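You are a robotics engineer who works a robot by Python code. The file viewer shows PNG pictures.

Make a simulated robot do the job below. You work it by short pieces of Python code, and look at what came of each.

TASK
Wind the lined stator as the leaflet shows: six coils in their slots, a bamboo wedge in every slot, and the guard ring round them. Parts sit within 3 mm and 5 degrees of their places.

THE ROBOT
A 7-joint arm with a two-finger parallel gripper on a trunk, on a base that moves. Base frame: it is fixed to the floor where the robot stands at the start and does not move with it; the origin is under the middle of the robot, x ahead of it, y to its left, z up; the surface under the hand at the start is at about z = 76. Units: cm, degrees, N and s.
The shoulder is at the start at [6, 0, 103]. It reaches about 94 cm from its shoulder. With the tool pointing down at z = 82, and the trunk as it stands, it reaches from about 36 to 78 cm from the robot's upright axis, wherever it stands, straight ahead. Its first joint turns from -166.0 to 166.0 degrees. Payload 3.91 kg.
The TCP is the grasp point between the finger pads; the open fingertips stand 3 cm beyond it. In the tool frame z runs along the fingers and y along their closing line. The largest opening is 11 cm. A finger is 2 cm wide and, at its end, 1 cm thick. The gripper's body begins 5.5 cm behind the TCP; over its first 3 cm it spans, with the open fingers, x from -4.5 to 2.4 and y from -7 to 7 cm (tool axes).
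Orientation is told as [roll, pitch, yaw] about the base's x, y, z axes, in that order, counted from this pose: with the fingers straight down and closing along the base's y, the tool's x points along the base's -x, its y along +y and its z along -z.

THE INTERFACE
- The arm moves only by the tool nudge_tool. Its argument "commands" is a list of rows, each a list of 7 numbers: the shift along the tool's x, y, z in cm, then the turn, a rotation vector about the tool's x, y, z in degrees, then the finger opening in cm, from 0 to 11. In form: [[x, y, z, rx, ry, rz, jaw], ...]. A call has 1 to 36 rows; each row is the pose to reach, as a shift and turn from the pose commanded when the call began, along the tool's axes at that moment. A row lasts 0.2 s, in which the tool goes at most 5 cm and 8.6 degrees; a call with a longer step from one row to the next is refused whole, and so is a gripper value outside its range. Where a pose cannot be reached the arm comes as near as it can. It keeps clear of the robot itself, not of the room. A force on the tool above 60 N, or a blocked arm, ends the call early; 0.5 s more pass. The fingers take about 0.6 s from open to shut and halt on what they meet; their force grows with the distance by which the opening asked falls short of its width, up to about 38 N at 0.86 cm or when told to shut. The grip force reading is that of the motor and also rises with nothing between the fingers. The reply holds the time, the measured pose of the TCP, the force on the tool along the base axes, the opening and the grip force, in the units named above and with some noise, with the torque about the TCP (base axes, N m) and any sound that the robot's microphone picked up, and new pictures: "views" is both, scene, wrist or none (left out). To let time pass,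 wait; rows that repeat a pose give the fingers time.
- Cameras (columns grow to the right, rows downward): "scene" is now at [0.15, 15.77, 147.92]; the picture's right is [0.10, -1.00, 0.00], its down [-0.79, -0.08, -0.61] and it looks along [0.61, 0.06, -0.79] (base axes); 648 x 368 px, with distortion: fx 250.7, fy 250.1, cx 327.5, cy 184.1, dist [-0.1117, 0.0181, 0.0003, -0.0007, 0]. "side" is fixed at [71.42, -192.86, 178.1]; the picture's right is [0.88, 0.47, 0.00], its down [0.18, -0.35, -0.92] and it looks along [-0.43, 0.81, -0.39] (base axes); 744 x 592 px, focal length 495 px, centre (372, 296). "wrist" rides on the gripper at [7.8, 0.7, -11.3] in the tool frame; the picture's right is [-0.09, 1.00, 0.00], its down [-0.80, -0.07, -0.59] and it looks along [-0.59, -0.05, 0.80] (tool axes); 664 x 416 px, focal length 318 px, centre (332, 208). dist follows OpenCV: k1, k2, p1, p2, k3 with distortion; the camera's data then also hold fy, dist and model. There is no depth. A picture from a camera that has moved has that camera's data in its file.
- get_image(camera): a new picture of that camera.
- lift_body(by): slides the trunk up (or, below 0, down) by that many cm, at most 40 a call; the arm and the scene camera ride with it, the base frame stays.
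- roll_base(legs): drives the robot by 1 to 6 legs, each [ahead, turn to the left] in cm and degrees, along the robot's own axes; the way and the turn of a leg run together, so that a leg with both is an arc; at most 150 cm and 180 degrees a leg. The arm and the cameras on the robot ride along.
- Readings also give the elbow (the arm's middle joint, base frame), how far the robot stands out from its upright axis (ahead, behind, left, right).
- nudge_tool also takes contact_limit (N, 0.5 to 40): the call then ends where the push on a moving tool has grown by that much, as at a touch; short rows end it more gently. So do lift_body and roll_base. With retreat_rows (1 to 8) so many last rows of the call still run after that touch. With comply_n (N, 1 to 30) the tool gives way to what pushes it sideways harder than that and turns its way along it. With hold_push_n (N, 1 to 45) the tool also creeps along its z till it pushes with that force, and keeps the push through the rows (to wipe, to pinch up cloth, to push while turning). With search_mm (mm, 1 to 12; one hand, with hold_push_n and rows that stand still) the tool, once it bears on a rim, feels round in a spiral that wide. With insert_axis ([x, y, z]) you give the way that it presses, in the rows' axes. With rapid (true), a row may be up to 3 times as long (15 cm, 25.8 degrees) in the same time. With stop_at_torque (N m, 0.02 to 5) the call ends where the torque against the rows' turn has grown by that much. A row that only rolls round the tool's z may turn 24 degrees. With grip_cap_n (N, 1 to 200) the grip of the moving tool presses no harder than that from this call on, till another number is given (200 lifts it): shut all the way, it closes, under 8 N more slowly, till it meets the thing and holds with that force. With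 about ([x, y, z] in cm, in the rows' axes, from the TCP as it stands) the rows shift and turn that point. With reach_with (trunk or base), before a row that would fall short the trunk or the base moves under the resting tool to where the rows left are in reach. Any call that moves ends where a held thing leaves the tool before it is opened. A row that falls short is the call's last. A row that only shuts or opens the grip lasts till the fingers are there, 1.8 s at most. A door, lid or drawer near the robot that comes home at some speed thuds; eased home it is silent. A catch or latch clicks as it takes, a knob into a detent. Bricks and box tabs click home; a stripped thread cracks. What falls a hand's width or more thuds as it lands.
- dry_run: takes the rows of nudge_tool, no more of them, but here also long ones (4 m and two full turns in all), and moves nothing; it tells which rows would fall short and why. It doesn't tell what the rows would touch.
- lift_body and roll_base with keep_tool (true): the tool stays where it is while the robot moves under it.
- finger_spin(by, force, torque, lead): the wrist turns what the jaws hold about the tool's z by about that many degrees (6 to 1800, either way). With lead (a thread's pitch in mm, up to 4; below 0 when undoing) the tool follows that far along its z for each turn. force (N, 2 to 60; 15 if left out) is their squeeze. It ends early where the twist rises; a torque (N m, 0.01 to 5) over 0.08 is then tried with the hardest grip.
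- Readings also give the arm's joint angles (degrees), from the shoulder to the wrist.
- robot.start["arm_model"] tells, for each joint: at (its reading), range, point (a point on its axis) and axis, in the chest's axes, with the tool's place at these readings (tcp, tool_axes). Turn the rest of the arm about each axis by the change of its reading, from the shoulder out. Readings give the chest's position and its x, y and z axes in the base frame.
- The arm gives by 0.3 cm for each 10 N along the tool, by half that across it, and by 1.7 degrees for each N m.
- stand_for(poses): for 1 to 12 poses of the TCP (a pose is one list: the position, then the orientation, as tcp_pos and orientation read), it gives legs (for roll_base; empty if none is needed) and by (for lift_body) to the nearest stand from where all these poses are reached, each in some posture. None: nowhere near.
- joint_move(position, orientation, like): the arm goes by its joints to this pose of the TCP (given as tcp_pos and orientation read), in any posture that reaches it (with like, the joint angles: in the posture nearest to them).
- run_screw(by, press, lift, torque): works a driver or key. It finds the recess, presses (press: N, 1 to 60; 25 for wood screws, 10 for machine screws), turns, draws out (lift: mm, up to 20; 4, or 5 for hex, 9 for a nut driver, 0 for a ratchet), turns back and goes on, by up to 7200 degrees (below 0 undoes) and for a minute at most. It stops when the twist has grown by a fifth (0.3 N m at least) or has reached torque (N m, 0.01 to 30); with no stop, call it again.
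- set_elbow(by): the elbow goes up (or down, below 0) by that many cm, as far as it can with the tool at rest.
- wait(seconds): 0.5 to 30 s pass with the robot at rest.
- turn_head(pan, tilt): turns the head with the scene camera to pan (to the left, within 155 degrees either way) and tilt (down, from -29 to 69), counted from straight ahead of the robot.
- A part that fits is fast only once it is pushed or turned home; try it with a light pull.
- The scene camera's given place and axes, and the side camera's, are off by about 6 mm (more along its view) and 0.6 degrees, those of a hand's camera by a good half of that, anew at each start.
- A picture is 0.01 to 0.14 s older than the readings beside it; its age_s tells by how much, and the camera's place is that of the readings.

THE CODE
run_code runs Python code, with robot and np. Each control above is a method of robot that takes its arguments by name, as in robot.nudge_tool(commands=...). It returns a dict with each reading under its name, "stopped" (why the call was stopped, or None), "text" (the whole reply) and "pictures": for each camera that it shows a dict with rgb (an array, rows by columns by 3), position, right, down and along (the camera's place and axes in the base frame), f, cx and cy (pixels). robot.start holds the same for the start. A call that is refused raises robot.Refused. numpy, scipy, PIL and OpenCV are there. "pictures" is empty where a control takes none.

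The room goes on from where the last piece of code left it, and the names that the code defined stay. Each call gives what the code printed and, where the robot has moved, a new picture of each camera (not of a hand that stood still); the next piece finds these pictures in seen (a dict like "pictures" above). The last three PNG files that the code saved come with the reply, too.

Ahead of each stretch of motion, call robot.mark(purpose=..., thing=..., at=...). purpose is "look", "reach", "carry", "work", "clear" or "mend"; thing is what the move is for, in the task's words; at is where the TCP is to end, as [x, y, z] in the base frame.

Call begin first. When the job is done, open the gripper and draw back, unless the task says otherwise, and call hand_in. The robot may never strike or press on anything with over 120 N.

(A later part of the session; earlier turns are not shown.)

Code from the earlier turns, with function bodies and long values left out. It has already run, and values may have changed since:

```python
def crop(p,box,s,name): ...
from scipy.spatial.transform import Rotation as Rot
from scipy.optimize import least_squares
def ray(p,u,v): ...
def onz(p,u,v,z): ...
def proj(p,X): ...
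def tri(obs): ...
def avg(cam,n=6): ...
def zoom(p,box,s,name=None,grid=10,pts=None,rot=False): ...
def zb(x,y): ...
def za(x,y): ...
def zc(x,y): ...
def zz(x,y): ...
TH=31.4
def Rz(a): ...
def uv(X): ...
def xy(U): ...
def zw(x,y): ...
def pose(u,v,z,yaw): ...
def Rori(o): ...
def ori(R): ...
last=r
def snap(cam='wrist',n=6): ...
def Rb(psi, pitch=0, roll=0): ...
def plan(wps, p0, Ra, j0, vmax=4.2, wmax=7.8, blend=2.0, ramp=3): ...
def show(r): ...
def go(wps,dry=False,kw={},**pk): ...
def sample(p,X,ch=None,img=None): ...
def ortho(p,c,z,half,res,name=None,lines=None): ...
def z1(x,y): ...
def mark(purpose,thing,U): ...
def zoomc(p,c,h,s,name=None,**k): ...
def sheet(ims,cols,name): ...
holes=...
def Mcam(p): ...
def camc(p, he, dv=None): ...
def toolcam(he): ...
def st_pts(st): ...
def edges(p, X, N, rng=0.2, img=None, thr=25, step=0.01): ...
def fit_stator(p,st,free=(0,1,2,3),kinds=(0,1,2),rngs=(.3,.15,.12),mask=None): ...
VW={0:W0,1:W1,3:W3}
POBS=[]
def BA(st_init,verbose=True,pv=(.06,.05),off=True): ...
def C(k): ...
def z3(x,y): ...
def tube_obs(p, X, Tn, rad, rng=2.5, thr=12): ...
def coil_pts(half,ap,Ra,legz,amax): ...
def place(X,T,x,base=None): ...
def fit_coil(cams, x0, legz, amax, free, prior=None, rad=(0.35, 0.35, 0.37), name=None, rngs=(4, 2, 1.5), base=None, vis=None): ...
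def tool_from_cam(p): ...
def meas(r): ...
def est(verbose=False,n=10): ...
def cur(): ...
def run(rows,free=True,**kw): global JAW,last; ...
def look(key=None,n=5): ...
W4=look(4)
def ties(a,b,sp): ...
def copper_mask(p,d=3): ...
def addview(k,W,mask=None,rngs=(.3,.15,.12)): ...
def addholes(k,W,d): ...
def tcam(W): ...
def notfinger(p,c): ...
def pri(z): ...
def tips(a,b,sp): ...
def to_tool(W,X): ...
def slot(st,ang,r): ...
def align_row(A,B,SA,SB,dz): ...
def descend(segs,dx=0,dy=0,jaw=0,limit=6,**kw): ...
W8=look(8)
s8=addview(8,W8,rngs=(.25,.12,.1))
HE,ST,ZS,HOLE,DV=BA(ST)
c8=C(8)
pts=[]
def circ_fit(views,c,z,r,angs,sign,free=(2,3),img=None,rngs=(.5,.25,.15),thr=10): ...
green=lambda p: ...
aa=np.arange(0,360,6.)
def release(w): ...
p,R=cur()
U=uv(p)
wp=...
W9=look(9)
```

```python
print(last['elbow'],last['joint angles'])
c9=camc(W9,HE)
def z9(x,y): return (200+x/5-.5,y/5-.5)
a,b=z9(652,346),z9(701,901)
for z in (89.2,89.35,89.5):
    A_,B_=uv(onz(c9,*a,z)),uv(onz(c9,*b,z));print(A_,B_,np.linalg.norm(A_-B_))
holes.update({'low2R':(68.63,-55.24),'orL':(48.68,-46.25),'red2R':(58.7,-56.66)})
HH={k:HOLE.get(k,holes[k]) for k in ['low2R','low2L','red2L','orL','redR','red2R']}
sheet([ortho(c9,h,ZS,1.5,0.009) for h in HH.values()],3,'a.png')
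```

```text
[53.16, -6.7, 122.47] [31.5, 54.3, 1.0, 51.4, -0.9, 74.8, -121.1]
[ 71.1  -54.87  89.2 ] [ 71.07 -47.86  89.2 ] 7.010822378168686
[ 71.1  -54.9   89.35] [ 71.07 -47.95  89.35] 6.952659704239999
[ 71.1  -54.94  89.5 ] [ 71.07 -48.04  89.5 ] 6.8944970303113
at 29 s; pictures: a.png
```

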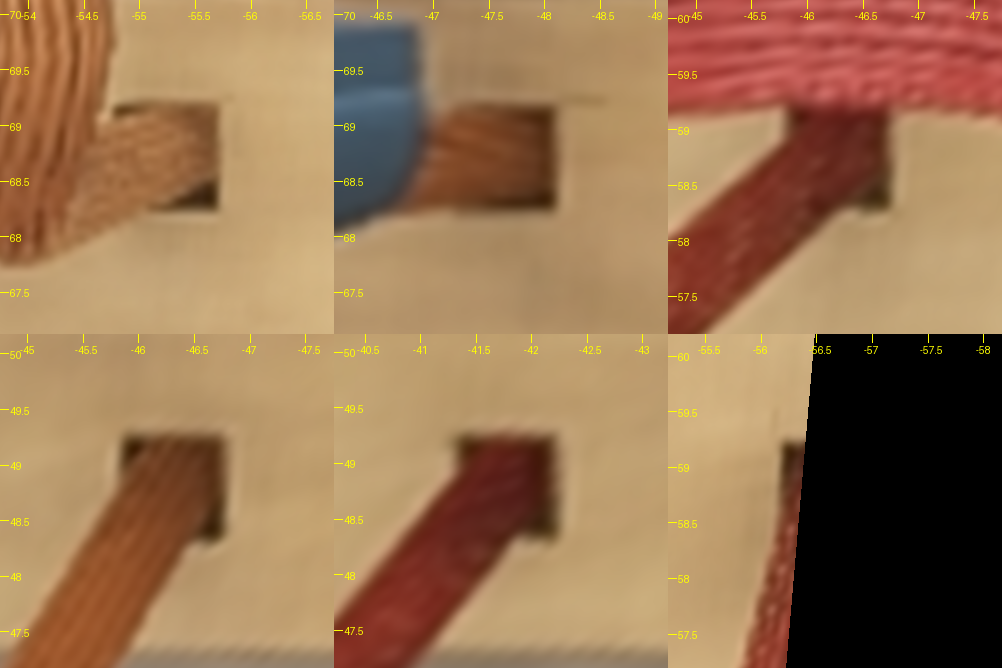

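```python
VW[9]=W9
for nm,(x,y) in dict(low2R=(166.5,156),low2L=(170,156.5),red2L=(170,157),orL=(174,154.5),redR=(172.5,154)).items():
    h=HH[nm];POBS.append((9,nm,proj(c9,xy([h[0]+1.5-y*.009,h[1]+1.5-x*.009,ZS]))[0]))
del holes['red2R']
POBS.append((1,'low2R',np.array(z1(105,930))))
HE,ST,ZS,HOLE,DV=BA(ST)
c9=camc(W9,HE);A_,B_=onz(c9,*a,89.2),onz(c9,*b,89.2)
T_=to_tool(W9,[A_,B_]);print(T_,np.linalg.norm(A_-B_))
m=T_.mean(0);p,R=cur()
tg=p+R@(m-[0,.66,2.42]);print(uv(tg))
U=uv(tg)
go([(xy([U[0],U[1],U[2]+1.5]),Rb(90.2),2.2),(tg,None,2.2)],vmax=2.5)
r=run([[0,0,0,0,0,0,0]])
W10=look(10)
zoom(W10,(260,10,440,240),5,'a.png')
```

```text
cost 36.717433280276985 he [-0.409  0.414 -0.094  0.098  0.172 -0.267] [0.083 0.063 0.079 0.027 0.074 0.087]
st [ 55.563 -11.477  87.938   0.271   3.889   4.256   0.592   4.6     0.404   5.892] [0.056 0.036 0.13  0.1  ]
zs 81.22347169373374 0.11128516984815932 fg [1.01 3.01 0.06]
{'redL': [48.63, -31.3], 'redR': [48.69, -41.73], 'lowL': [58.63, -32.65], 'lowR': [58.67, -40.29], 'red2L': [58.7, -46.25], 'or2L': [68.62, -31.21], 'or2R': [68.67, -41.64], 'low2L': [68.69, -47.61], 'low2R': [68.69, -55.25], 'orL': [48.69, -46.29]}
[[ 0.041 -0.018  0.012  0.004  0.04   0.018]
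 [-0.046 -0.023  0.053  0.02  -0.041  0.033]
 [ 0.016  0.001 -0.021 -0.013  0.008 -0.048]
 [-0.025 -0.006 -0.013 -0.001 -0.035  0.009]
 [ 0.026 -0.002  0.009 -0.002  0.035 -0.019]
 [-0.002  0.008 -0.023 -0.008 -0.008  0.007]]
finger res [ 0.48 -0.19 -0.84  0.42 -0.02 -0.2   0.43  0.17]
[[ 3.63  0.35  6.5 ]
 [-3.38  0.39  6.51]] 7.01131179719904
[ 71.9  -51.42  91.7 ]
t 30.6 uvz [ 72.05 -51.52  91.62] rpy -0.1 -0.2 psi 90.3 F [0.23 0.56 0.1 ] T [-0.01 -0.04 -0.04] w 2.17 0.1 stop None
  > joints allow a turn about the tool's z of: [320.0, -60.0]
t 31.2 uvz [ 72.02 -51.54  91.67] rpy -0.1 -0.2 psi 90.0 F [-0.51  0.31  0.9 ] T [ 0.03 -0.02 -0.15] w 0.9 38.2 stop None
  > mean force: [-0.53, 0.33, -0.08]
  > joints allow a turn about the tool's z of: [320.0, -60.0]
at 31 s; pictures: scene, wrist, side, a.png
```

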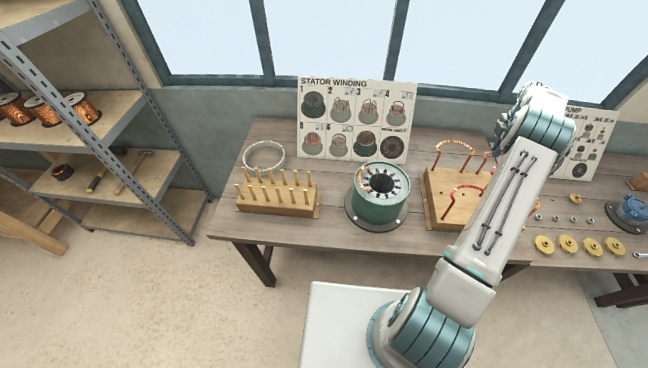

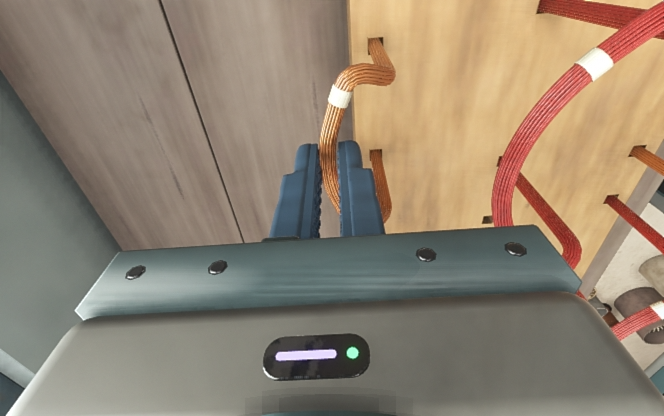

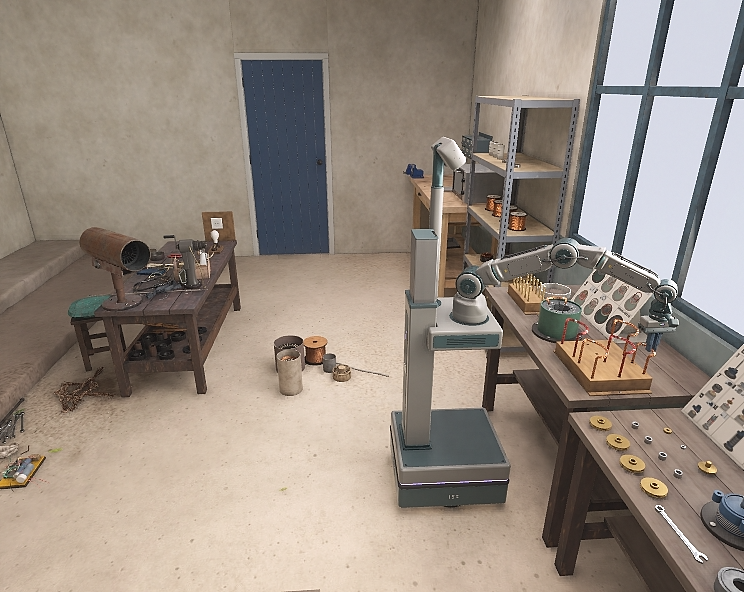

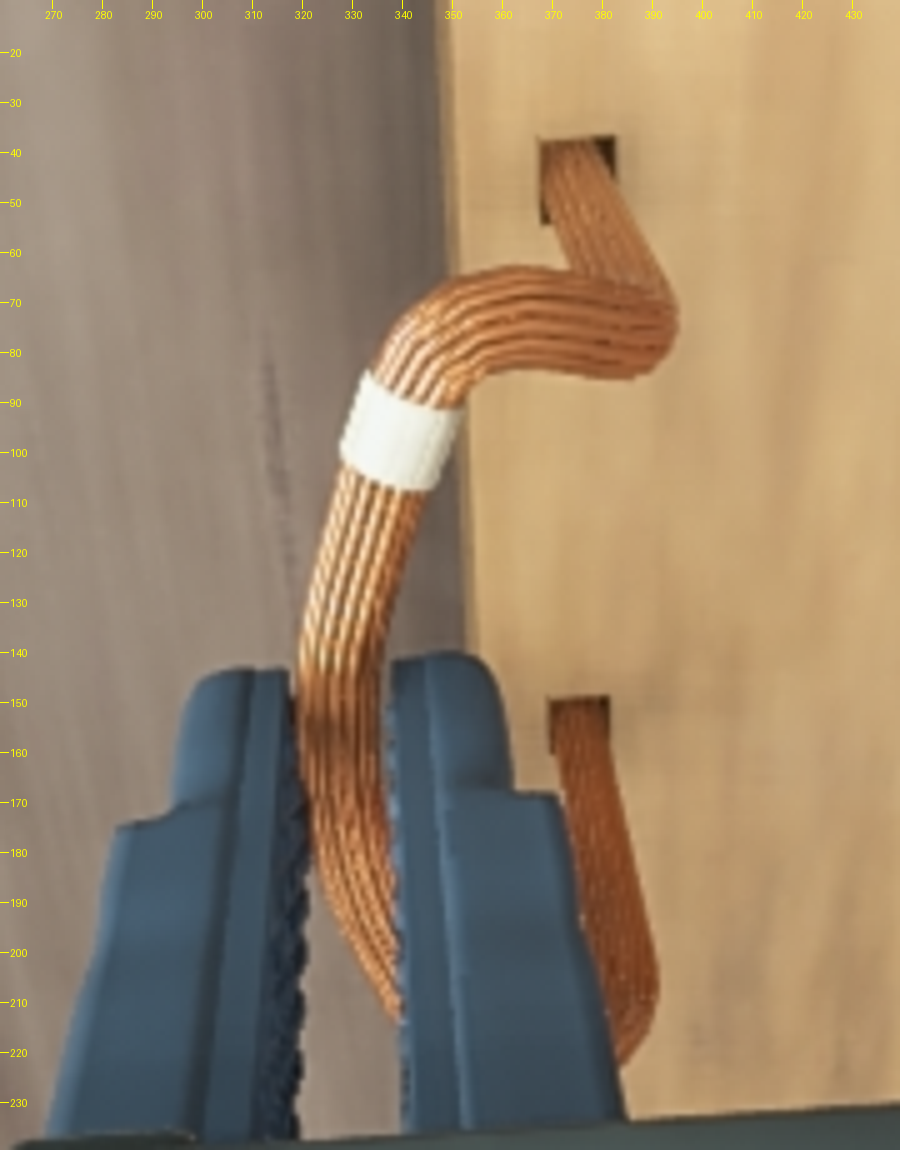

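```python
mark('carry','second small coil',[55.4,-18.2,92.3])
p,R=cur();U=uv(p)
wp=[(xy([U[0],U[1],97.5]),None,0,1.7),(xy([U[0]-.5,U[1]+.5,108.8]),None,0),(xy([60,-28,109]),Rb(15),0),(xy([55.4,-18.2,107.5]),Rb(-1.3),0),(xy([55.4,-18.2,104.3]),None,0,2)]
go(wp,dry=True,blend=2.2)
```

```text
22 every row is in reach
at 31 s; pictures: scene, wrist, side
```

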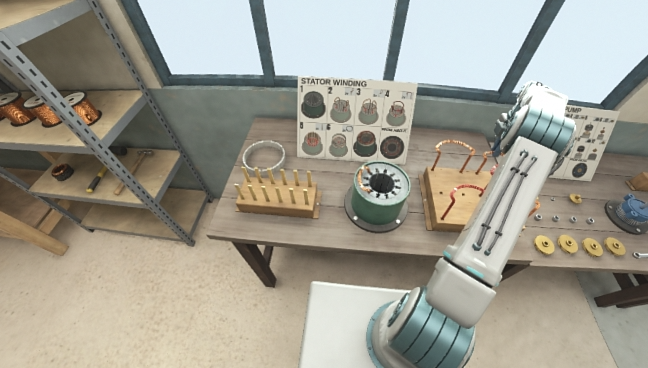

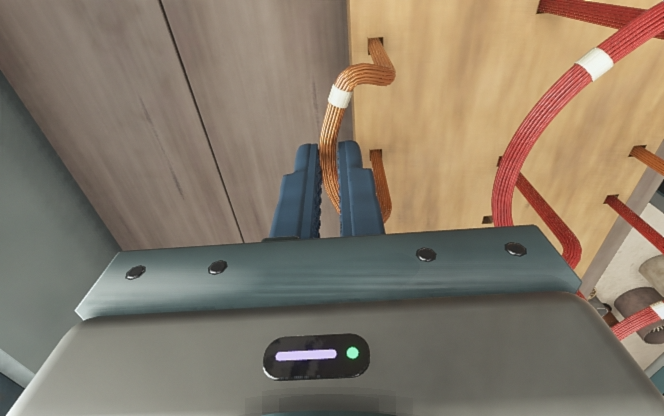

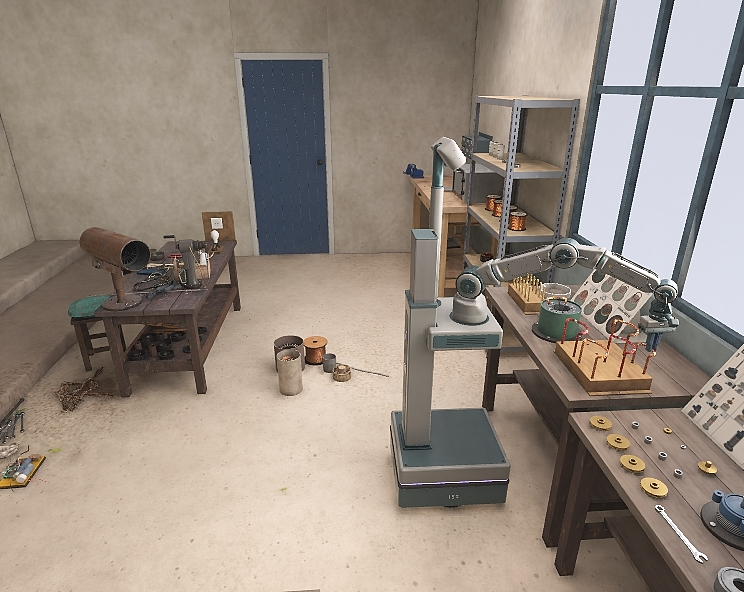

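```python
wp=[(xy([U[0],U[1],97.5]),None,0,1.7),(xy([U[0]-.5,U[1]+.5,109.2]),None,0),(xy([60,-28,109.2]),Rb(15),0),(xy([55.4,-18.2,107.5]),Rb(-1.3),0),(xy([55.4,-18.2,104.3]),None,0,2)]
go(wp,blend=2.2)
W11=look(11)
s11=addview(11,W11)
g=proj(toolcam(HE),[[3.8,3.1,15.27],[-3.8,3.1,15.27]]);print(g)
sheet([zoomc(W11,g[0],18,19,grid=5),zoomc(W11,g[1],18,19,grid=5)],2,'c.png')
```

```text
t 35.9 uvz [ 55.59 -18.1  104.37] rpy 0.1 -0.1 psi -1.5 F [ 0.6  -0.36 -1.7 ] T [-0.02 -0.01  0.01] w 0.9 38.0 stop None
  > joints allow a turn about the tool's z of: [180.0, -170.0]
stator here [ 55.554 -11.469  87.971   0.256] 0.13 120
[[366.33  33.51]
 [367.89 129.38]]
at 36 s; pictures: scene, wrist, side, c.png
```

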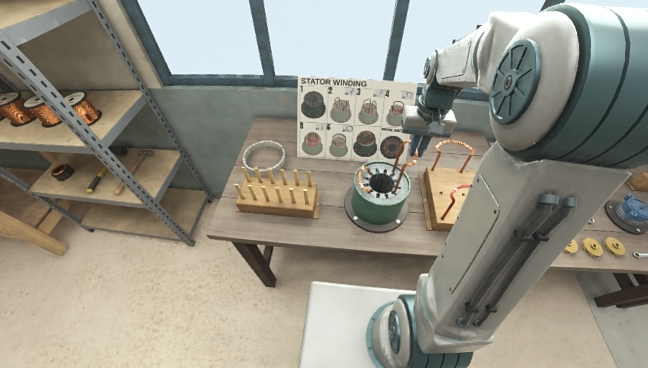

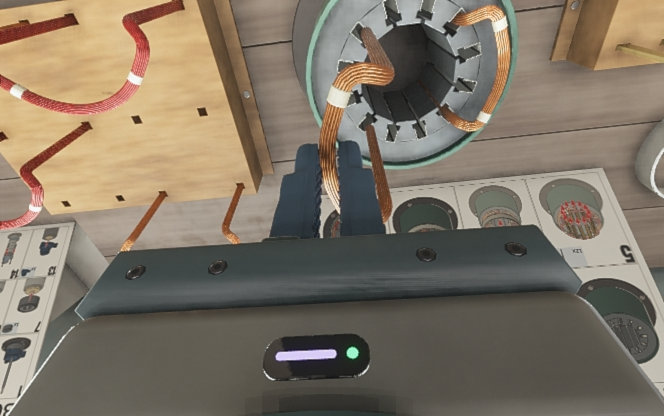

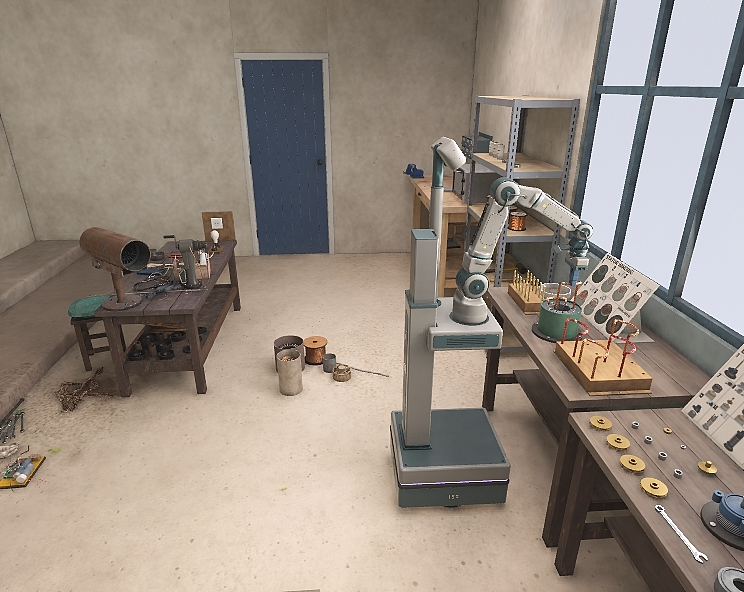

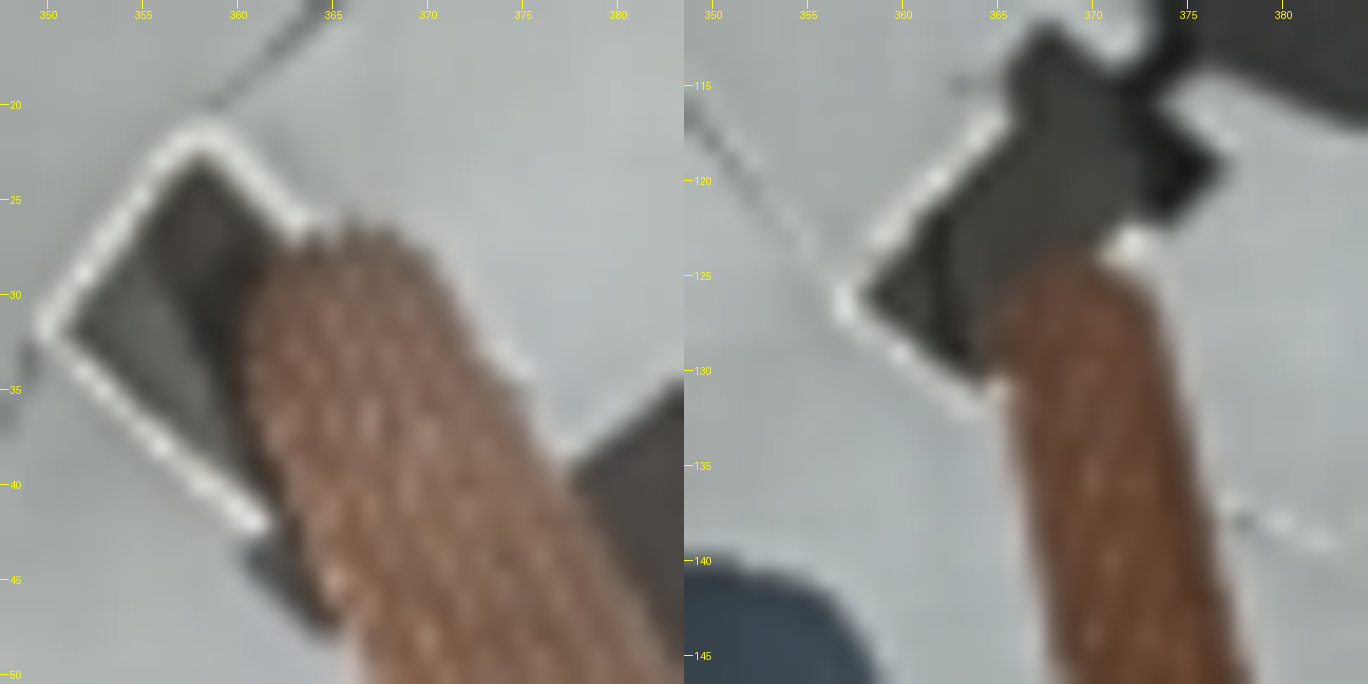

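```python
A,B=tips((365.9,31.8),(369.2,127.6),7.64);print(A,B)
SA,SB=to_tool(W11,[slot(s11,225,5.4),slot(s11,315,5.4)]);print(SA,SB)
BM=np.array([[0,-1,0],[-1,0,0],[0,0,-1.]]).T
def pri(z):
    R=Rot.from_rotvec(z[3:6],degrees=True).as_matrix();ap=z[:3]+R@[z[7],0,0]
    return np.array([(ap[0]-.03)/.04,(ap[2]+2.45)/.1,(ap[1])/.15,z[3]/.5,z[5]/2.])
xh=fit_coil([tcam(W11)],[-3.03,0,-2.45,0,0,0,3.82,3.06,6.9],np.linspace(-12,-4,16),24,range(6),prior=pri,rad=(.39,.39,.39),name='a.png',base=BM)
X,T,K=coil_pts(*xh[6:9],[-12.8,-2],24);print(place(X,T,xh,BM)[0][:4])
print(align_row(A,B,SA,SB,0))
```

```text
[ 3.87  3.1  15.56] [-3.77  3.24 15.56]
[ 3.81  2.62 16.43] [-3.82  2.86 16.42]
fit [-2.998 -0.101 -2.396  0.069  0.595  1.401  3.82   3.06   6.9  ] sd [0.006 0.026 0.075 0.405 0.166 0.16 ] rms 0.64 [[15, 11, 11]] [[np.float64(0.387), np.float64(0.412), np.float64(0.397)]]
[[-3.73  3.22 15.19]
 [-3.72  3.11  4.39]
 [ 3.91  3.04 15.2 ]
 [ 3.92  2.93  4.4 ]]
[-0.09513139554719298, -0.4249453121696205, 0.0, 0, 0, -0.6806564210318413, 0]
at 36 s; pictures: a.png
```

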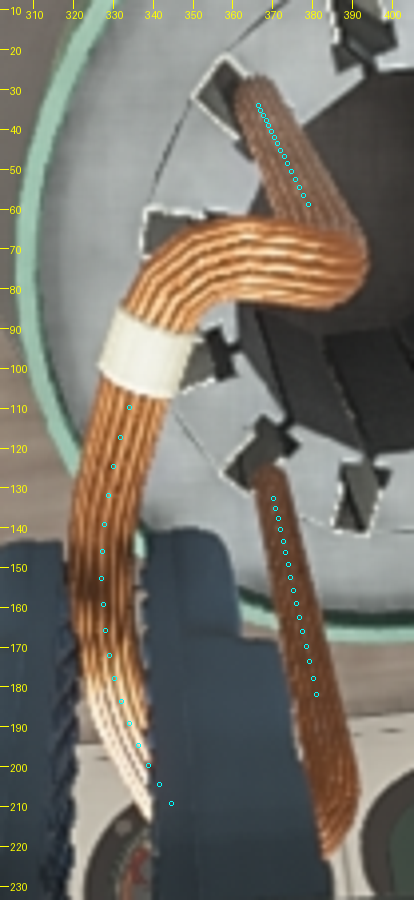

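```python
def frame(A,B,d):
    z=d/np.linalg.norm(d);x=(A-B)-z*((A-B)@z);x/=np.linalg.norm(x);return np.stack([x,np.cross(z,x),z],1)
def align6(A,B,d,SA,SB,h,jaw=0):
    n=cur()[1].T@np.array([0,0,-1.])
    R=frame(SA,SB,n)@frame(A,B,np.array(d,float)).T;t=(SA+SB)/2-n*h-R@((A+B)/2)
    return [float(v) for v in t]+[float(v) for v in Rot.from_matrix(R).as_rotvec(degrees=True)]+[jaw]
A=np.array([3.90,3.06,15.35]);B=np.array([-3.73,3.22,15.35])
row=align6(A,B,[0,.09,10.8],SA,SB,.6);print(np.round(row,3))
run([[v*f for v in row] for f in (.6,1)])
W12=look(12)
def stator_in(W): return fit_stator(camc(W,HE),ST,kinds=(0,1,2,3,4),mask=copper_mask(W))[0]
s12=stator_in(W12);SA,SB=to_tool(W12,[slot(s12,225,5.4),slot(s12,315,5.4)]);print(SA,SB,A,B)
print(np.round(align6(A,B,[0,.09,10.8],SA,SB,.6),3))
sheet([zoomc(W12,g[0],18,19,grid=5),zoomc(W12,g[1],18,19,grid=5)],2,'c.png')
```

```text
[-0.11 -0.26  0.45  0.49 -0.04 -0.6   0.  ]
t 37.0 uvz [ 55.61 -18.41 104.03] rpy -0.5 0.0 psi -0.6 F [-0.24 -0.2  -1.1 ] T [-0.   -0.02 -0.07] w 0.9 37.6 stop None
  > joints allow a turn about the tool's z of: [180.0, -170.0]
[ 3.88  3.13 15.95] [-3.76  3.24 15.94] [ 3.9   3.06 15.35] [-3.73  3.22 15.35]
[ 0.01  0.05 -0.01  0.01 -0.03  0.38  0.  ]
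at 37 s; pictures: scene, wrist, side, c.png
```

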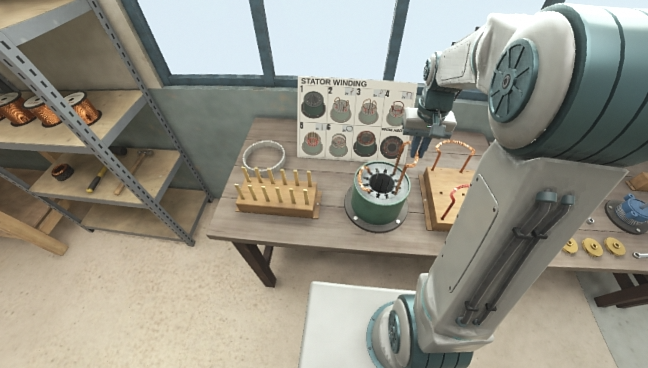

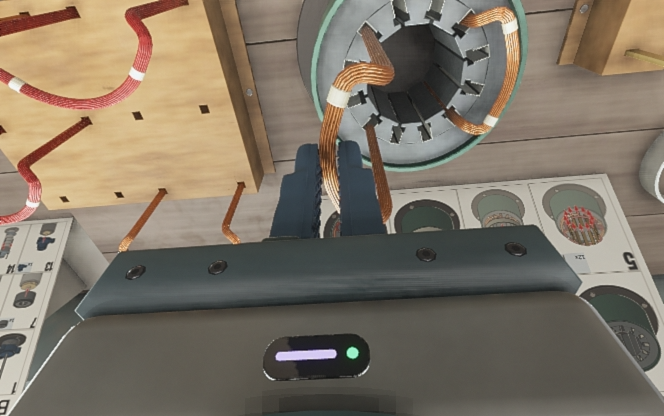

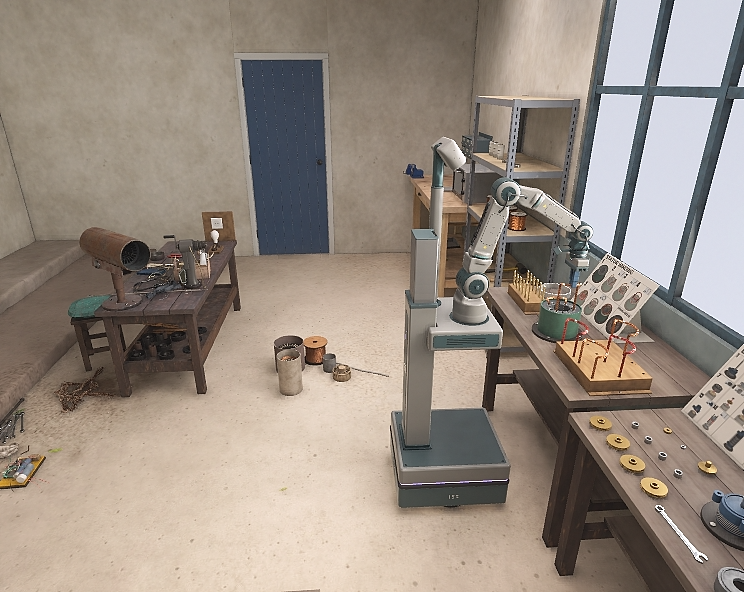

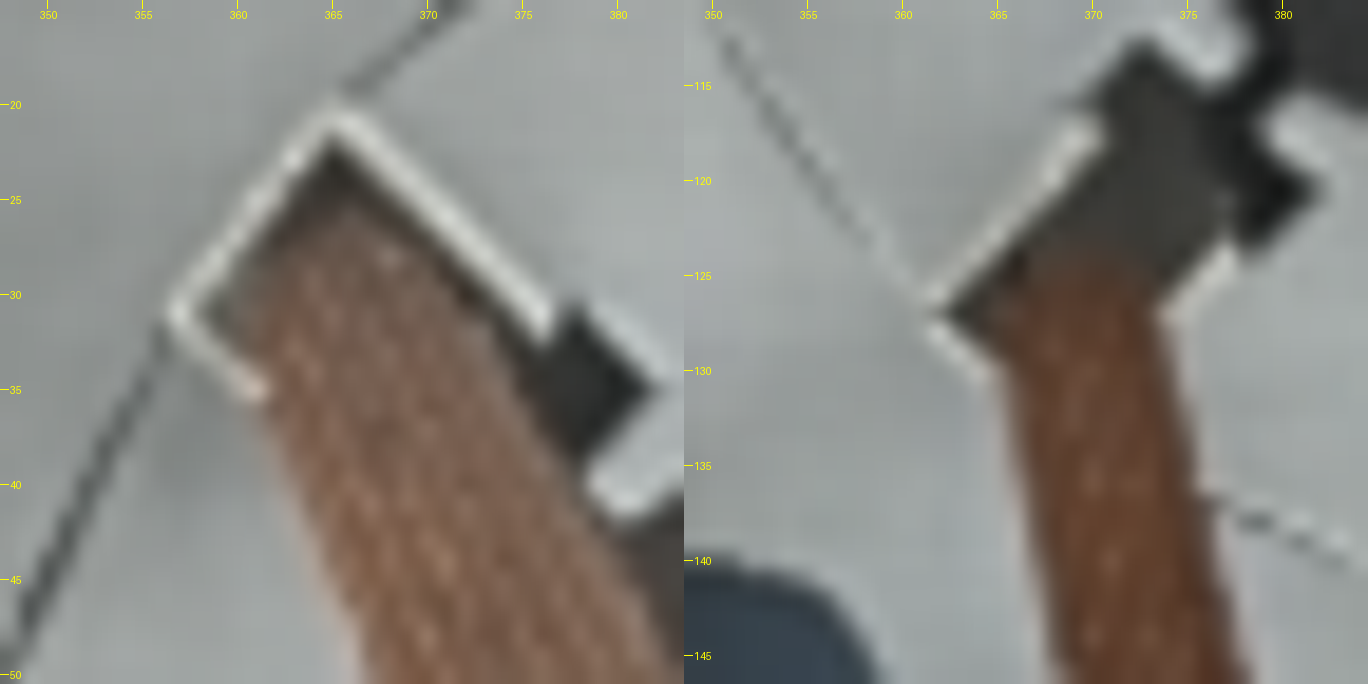

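```python
r=descend([(1.0,.25),(10,.5),(1.2,.17)],dx=0,dy=.04)
W13=look(13)
```

```text
t 43.5 uvz [ 55.61 -18.49  92.28] rpy -0.4 -0.1 psi -0.6 F [ 0.53 -0.09 -0.1 ] T [ 0.03 -0.02  0.01] w 0.9 38.2 stop stopped in row 30: the force on the tool changed by as much as was asked; the commanded pose now lies on the row's line, as far along as the tool got
  > joints allow a turn about the tool's z of: [230.0, -230.0]
  > stopped in row 30: the force on the tool changed by as much as was asked; the commanded pose now lies on the row's line, as far along as the tool got
at 43 s; pictures: scene, wrist, side
```

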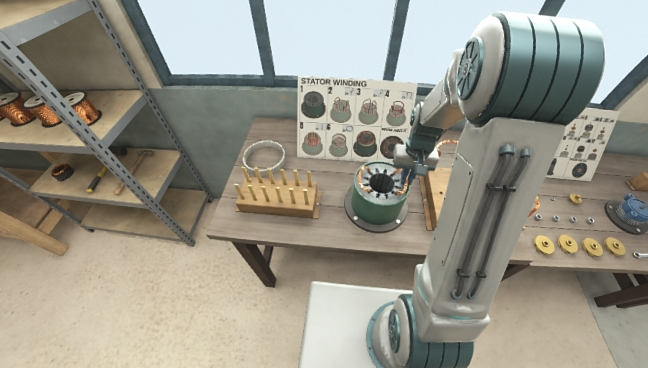

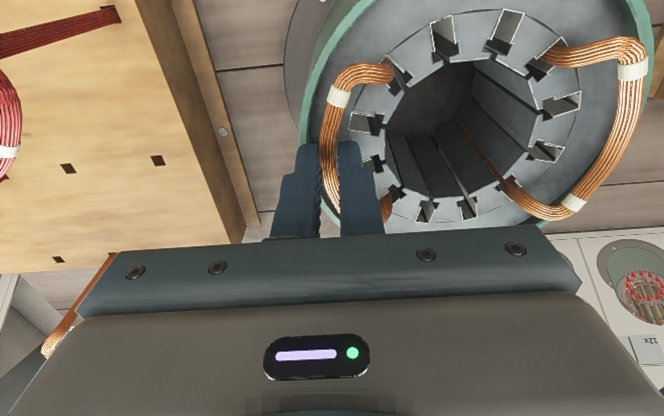

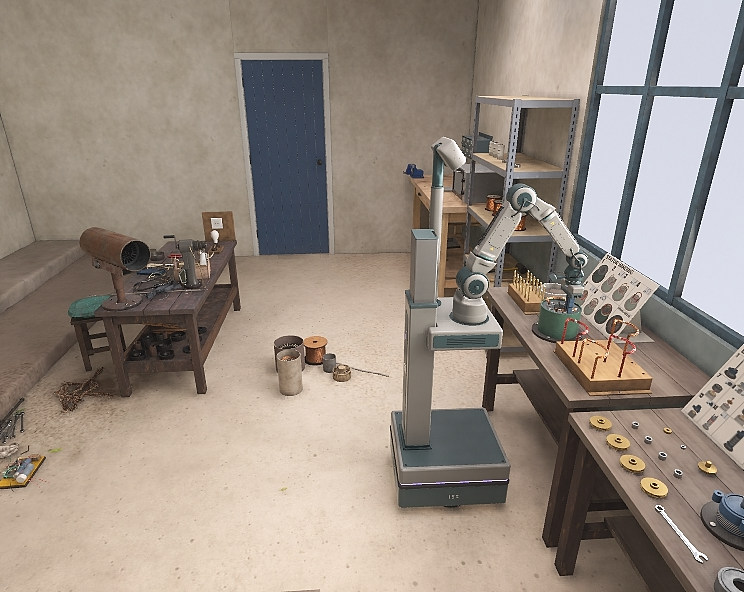

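```python
xo2=fit_coil([C(3),camc(W4,HE),C(1),C(6)],[68.85,-36.43,90.5,0,1.5,0.2,5.215,5.5,6.9],np.linspace(-8.5,-3,11),50,[0,1,2,3,4,5,7,8],rad=(.39,)*3,name='a.png',rngs=(6,3,1.5))
xr1=fit_coil([C(3),camc(W4,HE),C(1),C(11)],[48.85,-36.5,91.7,0,1.5,0.2,5.215,5.2,6.6],np.linspace(-9.5,-3,11),50,[0,1,2,3,4,5,7,8],rad=(.39,)*3,name='b.png',rngs=(6,3,1.5))
```

```text
fit [ 68.96  -36.426  90.434   0.053   1.611   0.209   5.215   5.518   6.564] sd [0.031 0.028 0.038 0.28  0.297 0.075 0.037 0.078] rms 0.55 [[10, 11, 8], [0, 3, 5], [11, 11, 1], [11, 11, 0]] [[np.float64(0.395), np.float64(0.394), np.float64(0.421)], [0, np.float64(0.397), np.float64(0.363)], [np.float64(0.39), np.float64(0.384), np.float64(0.377)], [np.float64(0.39), np.float64(0.39), 0]]
fit [ 49.002 -36.522  91.653   0.141   1.584   0.248   5.215   5.152   6.688] sd [0.013 0.01  0.015 0.085 0.108 0.044 0.015 0.037] rms 0.73 [[9, 11, 13], [1, 6, 5], [11, 2, 8], [11, 10, 16]] [[np.float64(0.402), np.float64(0.39), np.float64(0.417)], [np.float64(0.392), np.float64(0.39), np.float64(0.372)], [np.float64(0.386), np.float64(0.388), np.float64(0.351)], [np.float64(0.397), np.float64(0.397), np.float64(0.384)]]
at 43 s; pictures: none, as the robot has not moved
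```

```python
mark('clear','second small coil',[55.6,-18.5,97])
release(2.2)
mark('reach','first large orange coil',[74.25,-36.43,92.8])
p,R=cur();U=uv(p)
go([(xy([U[0],U[1],97.5]),None,2.2),(xy([74.25,-36.43,99]),Rb(-89.8),2.2),(xy([74.25,-36.43,96.5]),None,2.2,2.5)])
W14=look(14)
x=fit_coil([camc(W14,HE)],xo2[:7].tolist()+[5.5,6.9],np.linspace(-8.5,-3,11),50,[0,1,2,4,5],rad=(.39,)*3,name='a.png',rngs=(6,3,1.5))
```

```text
t 44.0 uvz [ 55.62 -18.48  92.28] rpy -0.4 -0.1 psi -0.6 F [-0.09  0.05 -0.1 ] T [-0.02  0.   -0.04] w 2.17 0.0 stop None
  > mean force: [0.18, -0.37, 0.09]
  > joints allow a turn about the tool's z of: [230.0, -230.0]
t 47.6 uvz [ 74.24 -36.63  96.34] rpy -0.3 0.1 psi -89.8 F [ 0.84 -0.16  0.5 ] T [-0.02 -0.02  0.03] w 2.17 0.1 stop None
  > joints allow a turn about the tool's z of: [130.0, -260.0]
fit [ 69.057 -36.687  90.183   0.053  -0.958  -3.743   5.215   5.5     6.9  ] sd [0.034 0.069 0.138 2.247 3.131] rms 0.72 [[0, 3, 12]] [[0, np.float64(0.394), np.float64(0.387)]]
at 48 s; pictures: scene, wrist, side, a.png
```

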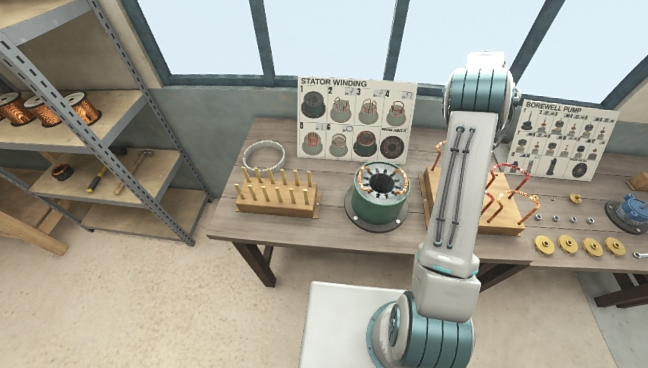

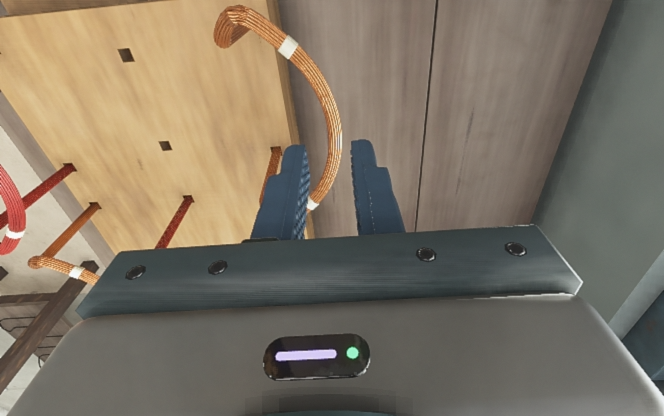

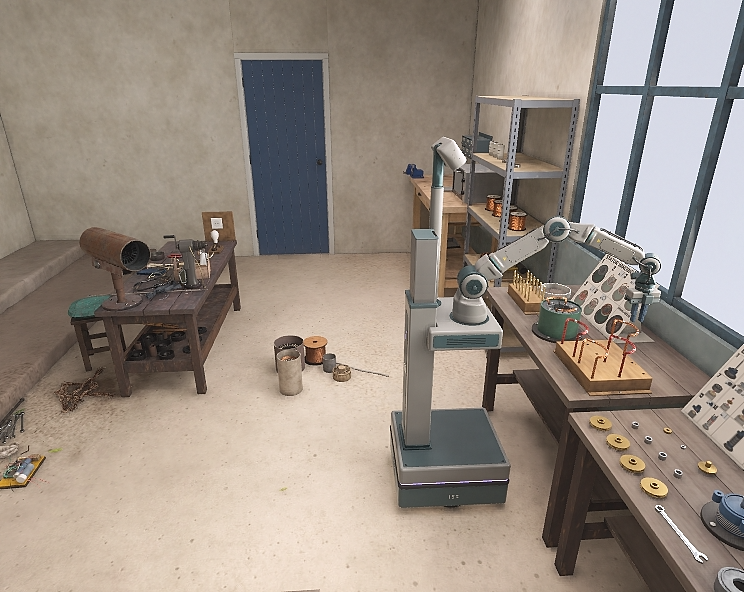

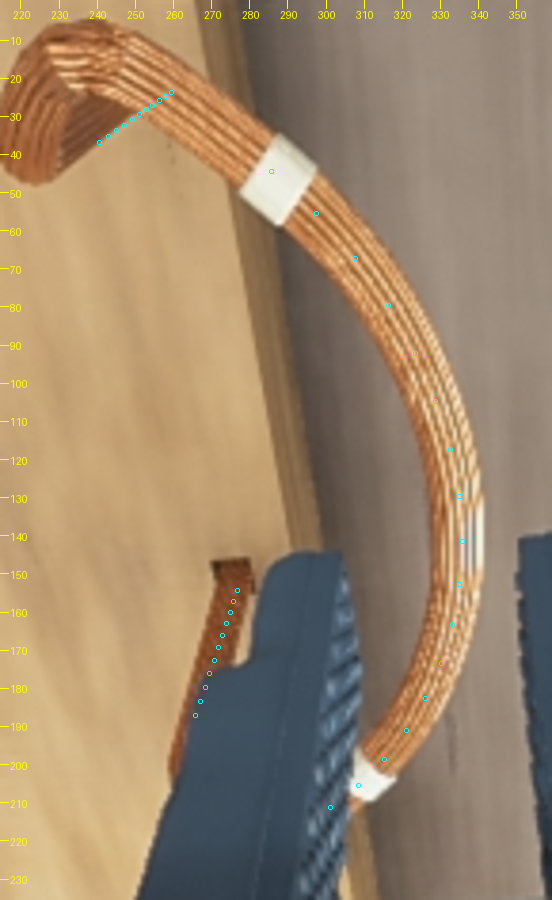

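```python
TC=toolcam(HE)
print(uv(tool_from_cam(W14)[0]),uv(cur()[0]))
for z in (5.9,6.0,6.1): print(onz(TC,287.7,46.3,z),onz(TC,311,204,z),onz(TC,334.8,138,z+.06))
c14=camc(W14,HE)
X,e=tri([(c14,287.7,46.3),(C(3),552,37),(camc(W4,HE),611,43)]);print(uv(X),e)
X,e=tri([(c14,311,204),(C(3),506,191),(C(1),*z1(418,1180))]);print(uv(X),e)
print(uv(onz(c14,125.5,55.5,ZS)),uv(onz(c14,165.5,145.5,ZS)),HOLE['lowL'],HOLE['lowR'])
```

```text
[ 74.22 -36.66  96.36] [ 74.23 -36.57  96.38]
[ 4.99 -1.64  5.9 ] [-4.77 -1.68  5.9 ] [-0.12  0.31  5.96]
[ 4.97 -1.65  6.  ] [-4.84 -1.69  6.  ] [-0.17  0.31  6.06]
[ 4.96 -1.67  6.1 ] [-4.92 -1.71  6.1 ] [-0.21  0.31  6.16]
[ 72.52 -31.75  90.33] [array([0.2, 1.5]), array([-1.2,  0.7]), array([ 2.4, -3. ])]
[ 72.54 -41.36  90.33] [array([ 0.1, -1.8]), array([-0.4,  1.3]), array([-0.2,  0.2])]
[ 58.67 -32.8   81.22] [ 58.77 -40.41  81.22] [ 58.63 -32.65] [ 58.67 -40.29]
at 48 s; pictures: none, as the robot has not moved
```

```python
run([[.05,.03,z,0,0,0,2.2] for z in (1.6,3.1,3.62)])
r=run([[0,0,0,0,0,0,0]])
assert .75<r['width']<1.05
W15=look(15)
mark('carry','first large orange coil',[55.7,-4.7,93.5])
p,R=cur();U=uv(p)
wp=[(xy([U[0],U[1],98.7]),None,0,1.7),(xy([U[0]-.3,U[1]+.3,108.7]),None,0),(xy([55.7,-4.7,108.7]),Rb(-.5),0),(xy([55.7,-4.7,105.8]),None,0,2)]
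go(wp,dry=True,blend=2.2)
zoom(W15,(150,0,440,240),4.5,'a.png')
```

```text
t 48.6 uvz [ 74.27 -36.37  92.83] rpy -0.3 0.1 psi -89.8 F [ 0.89 -0.66  0.5 ] T [0.02 0.03 0.01] w 2.17 0.1 stop None
  > joints allow a turn about the tool's z of: [130.0, -270.0]
t 49.1 uvz [ 74.32 -36.46  92.79] rpy -0.1 0.1 psi -90.1 F [0.35 0.37 0.9 ] T [ 0.05 -0.01 -0.19] w 0.91 38.0 stop None
  > mean force: [0.25, 0.66, 1.08]
  > joints allow a turn about the tool's z of: [130.0, -270.0]
21 every row is in reach
at 49 s; pictures: scene, wrist, side, a.png
```

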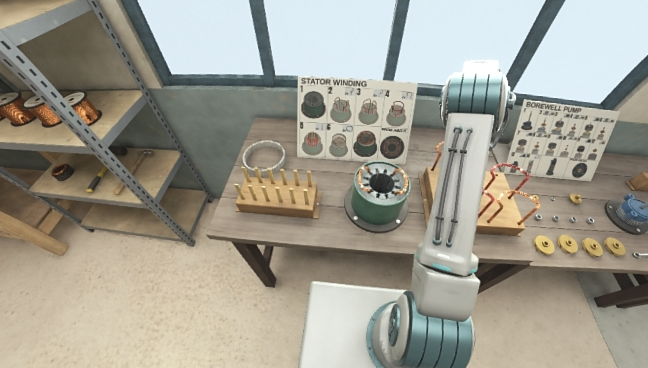

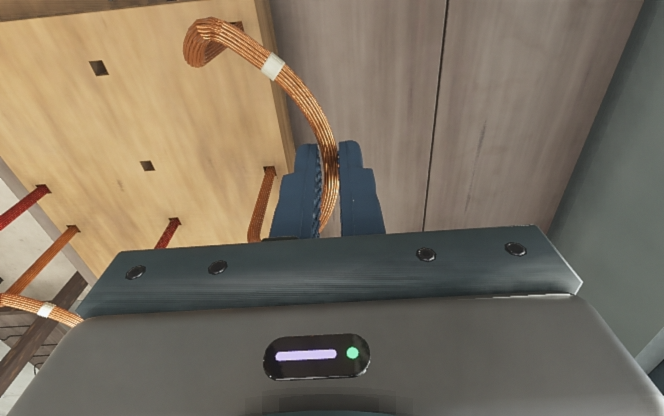

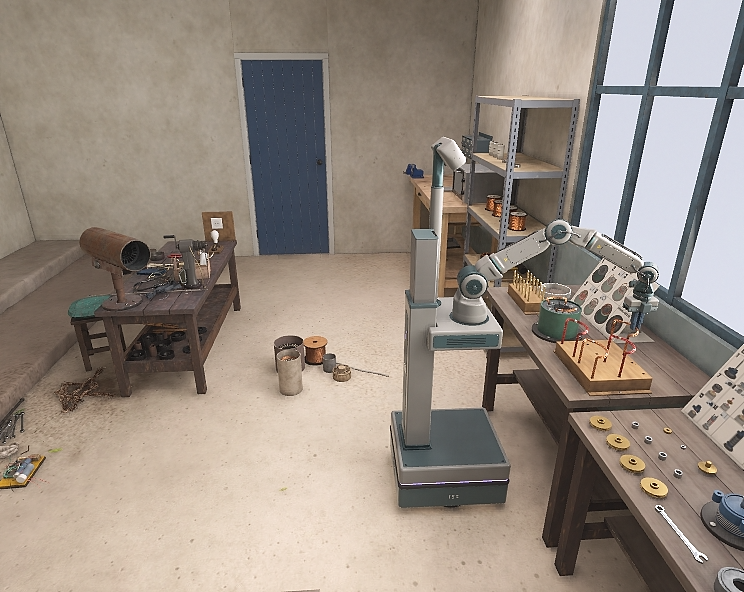

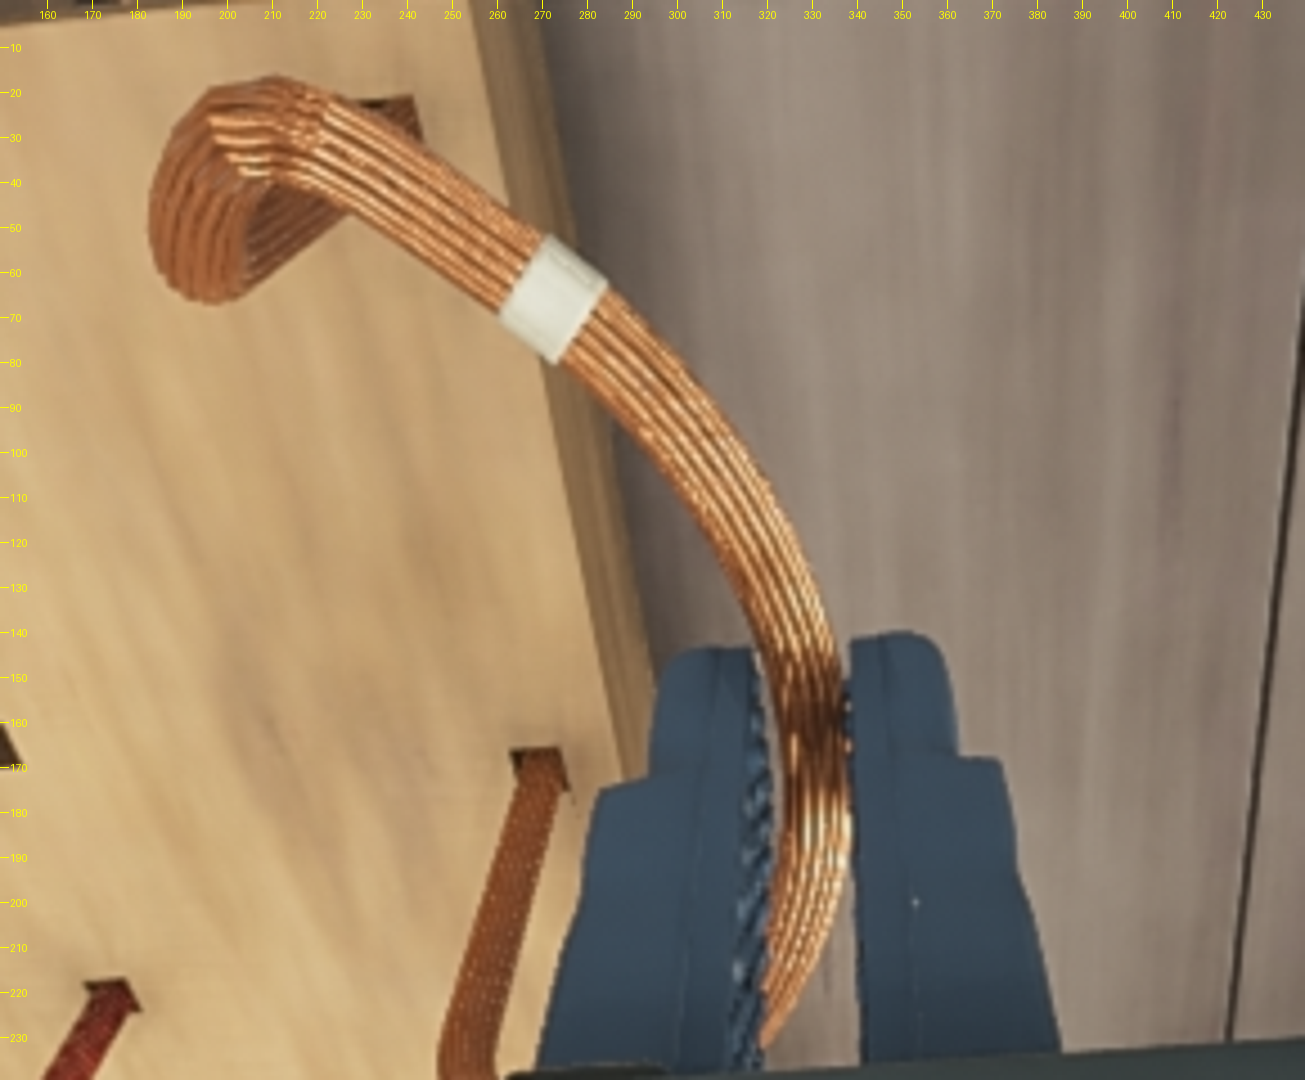

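```python
go(wp,blend=2.2)
W16=look(16)
s16=addview(16,W16)
g=proj(toolcam(HE),[[5.2,-5.5,16.5],[-5.2,-5.5,16.5]]);print(g)
sheet([zoom(W16,(int(g[0,0])-18,0,int(g[0,0])+18,36),19,grid=5),zoomc(W16,g[1],18,19,grid=5)],2,'c.png')
```

```text
t 53.7 uvz [ 55.74  -4.67 105.82] rpy -0.2 0.1 psi -0.7 F [-0.89  0.08 -2.3 ] T [ 0.06 -0.    0.02] w 0.9 37.8 stop None
  > joints allow a turn about the tool's z of: [160.0, -190.0]
stator here [ 55.48  -11.53   87.884   0.246] 0.11 95
[[252.01  20.95]
 [277.3  145.19]]
at 54 s; pictures: scene, wrist, side, c.png
```

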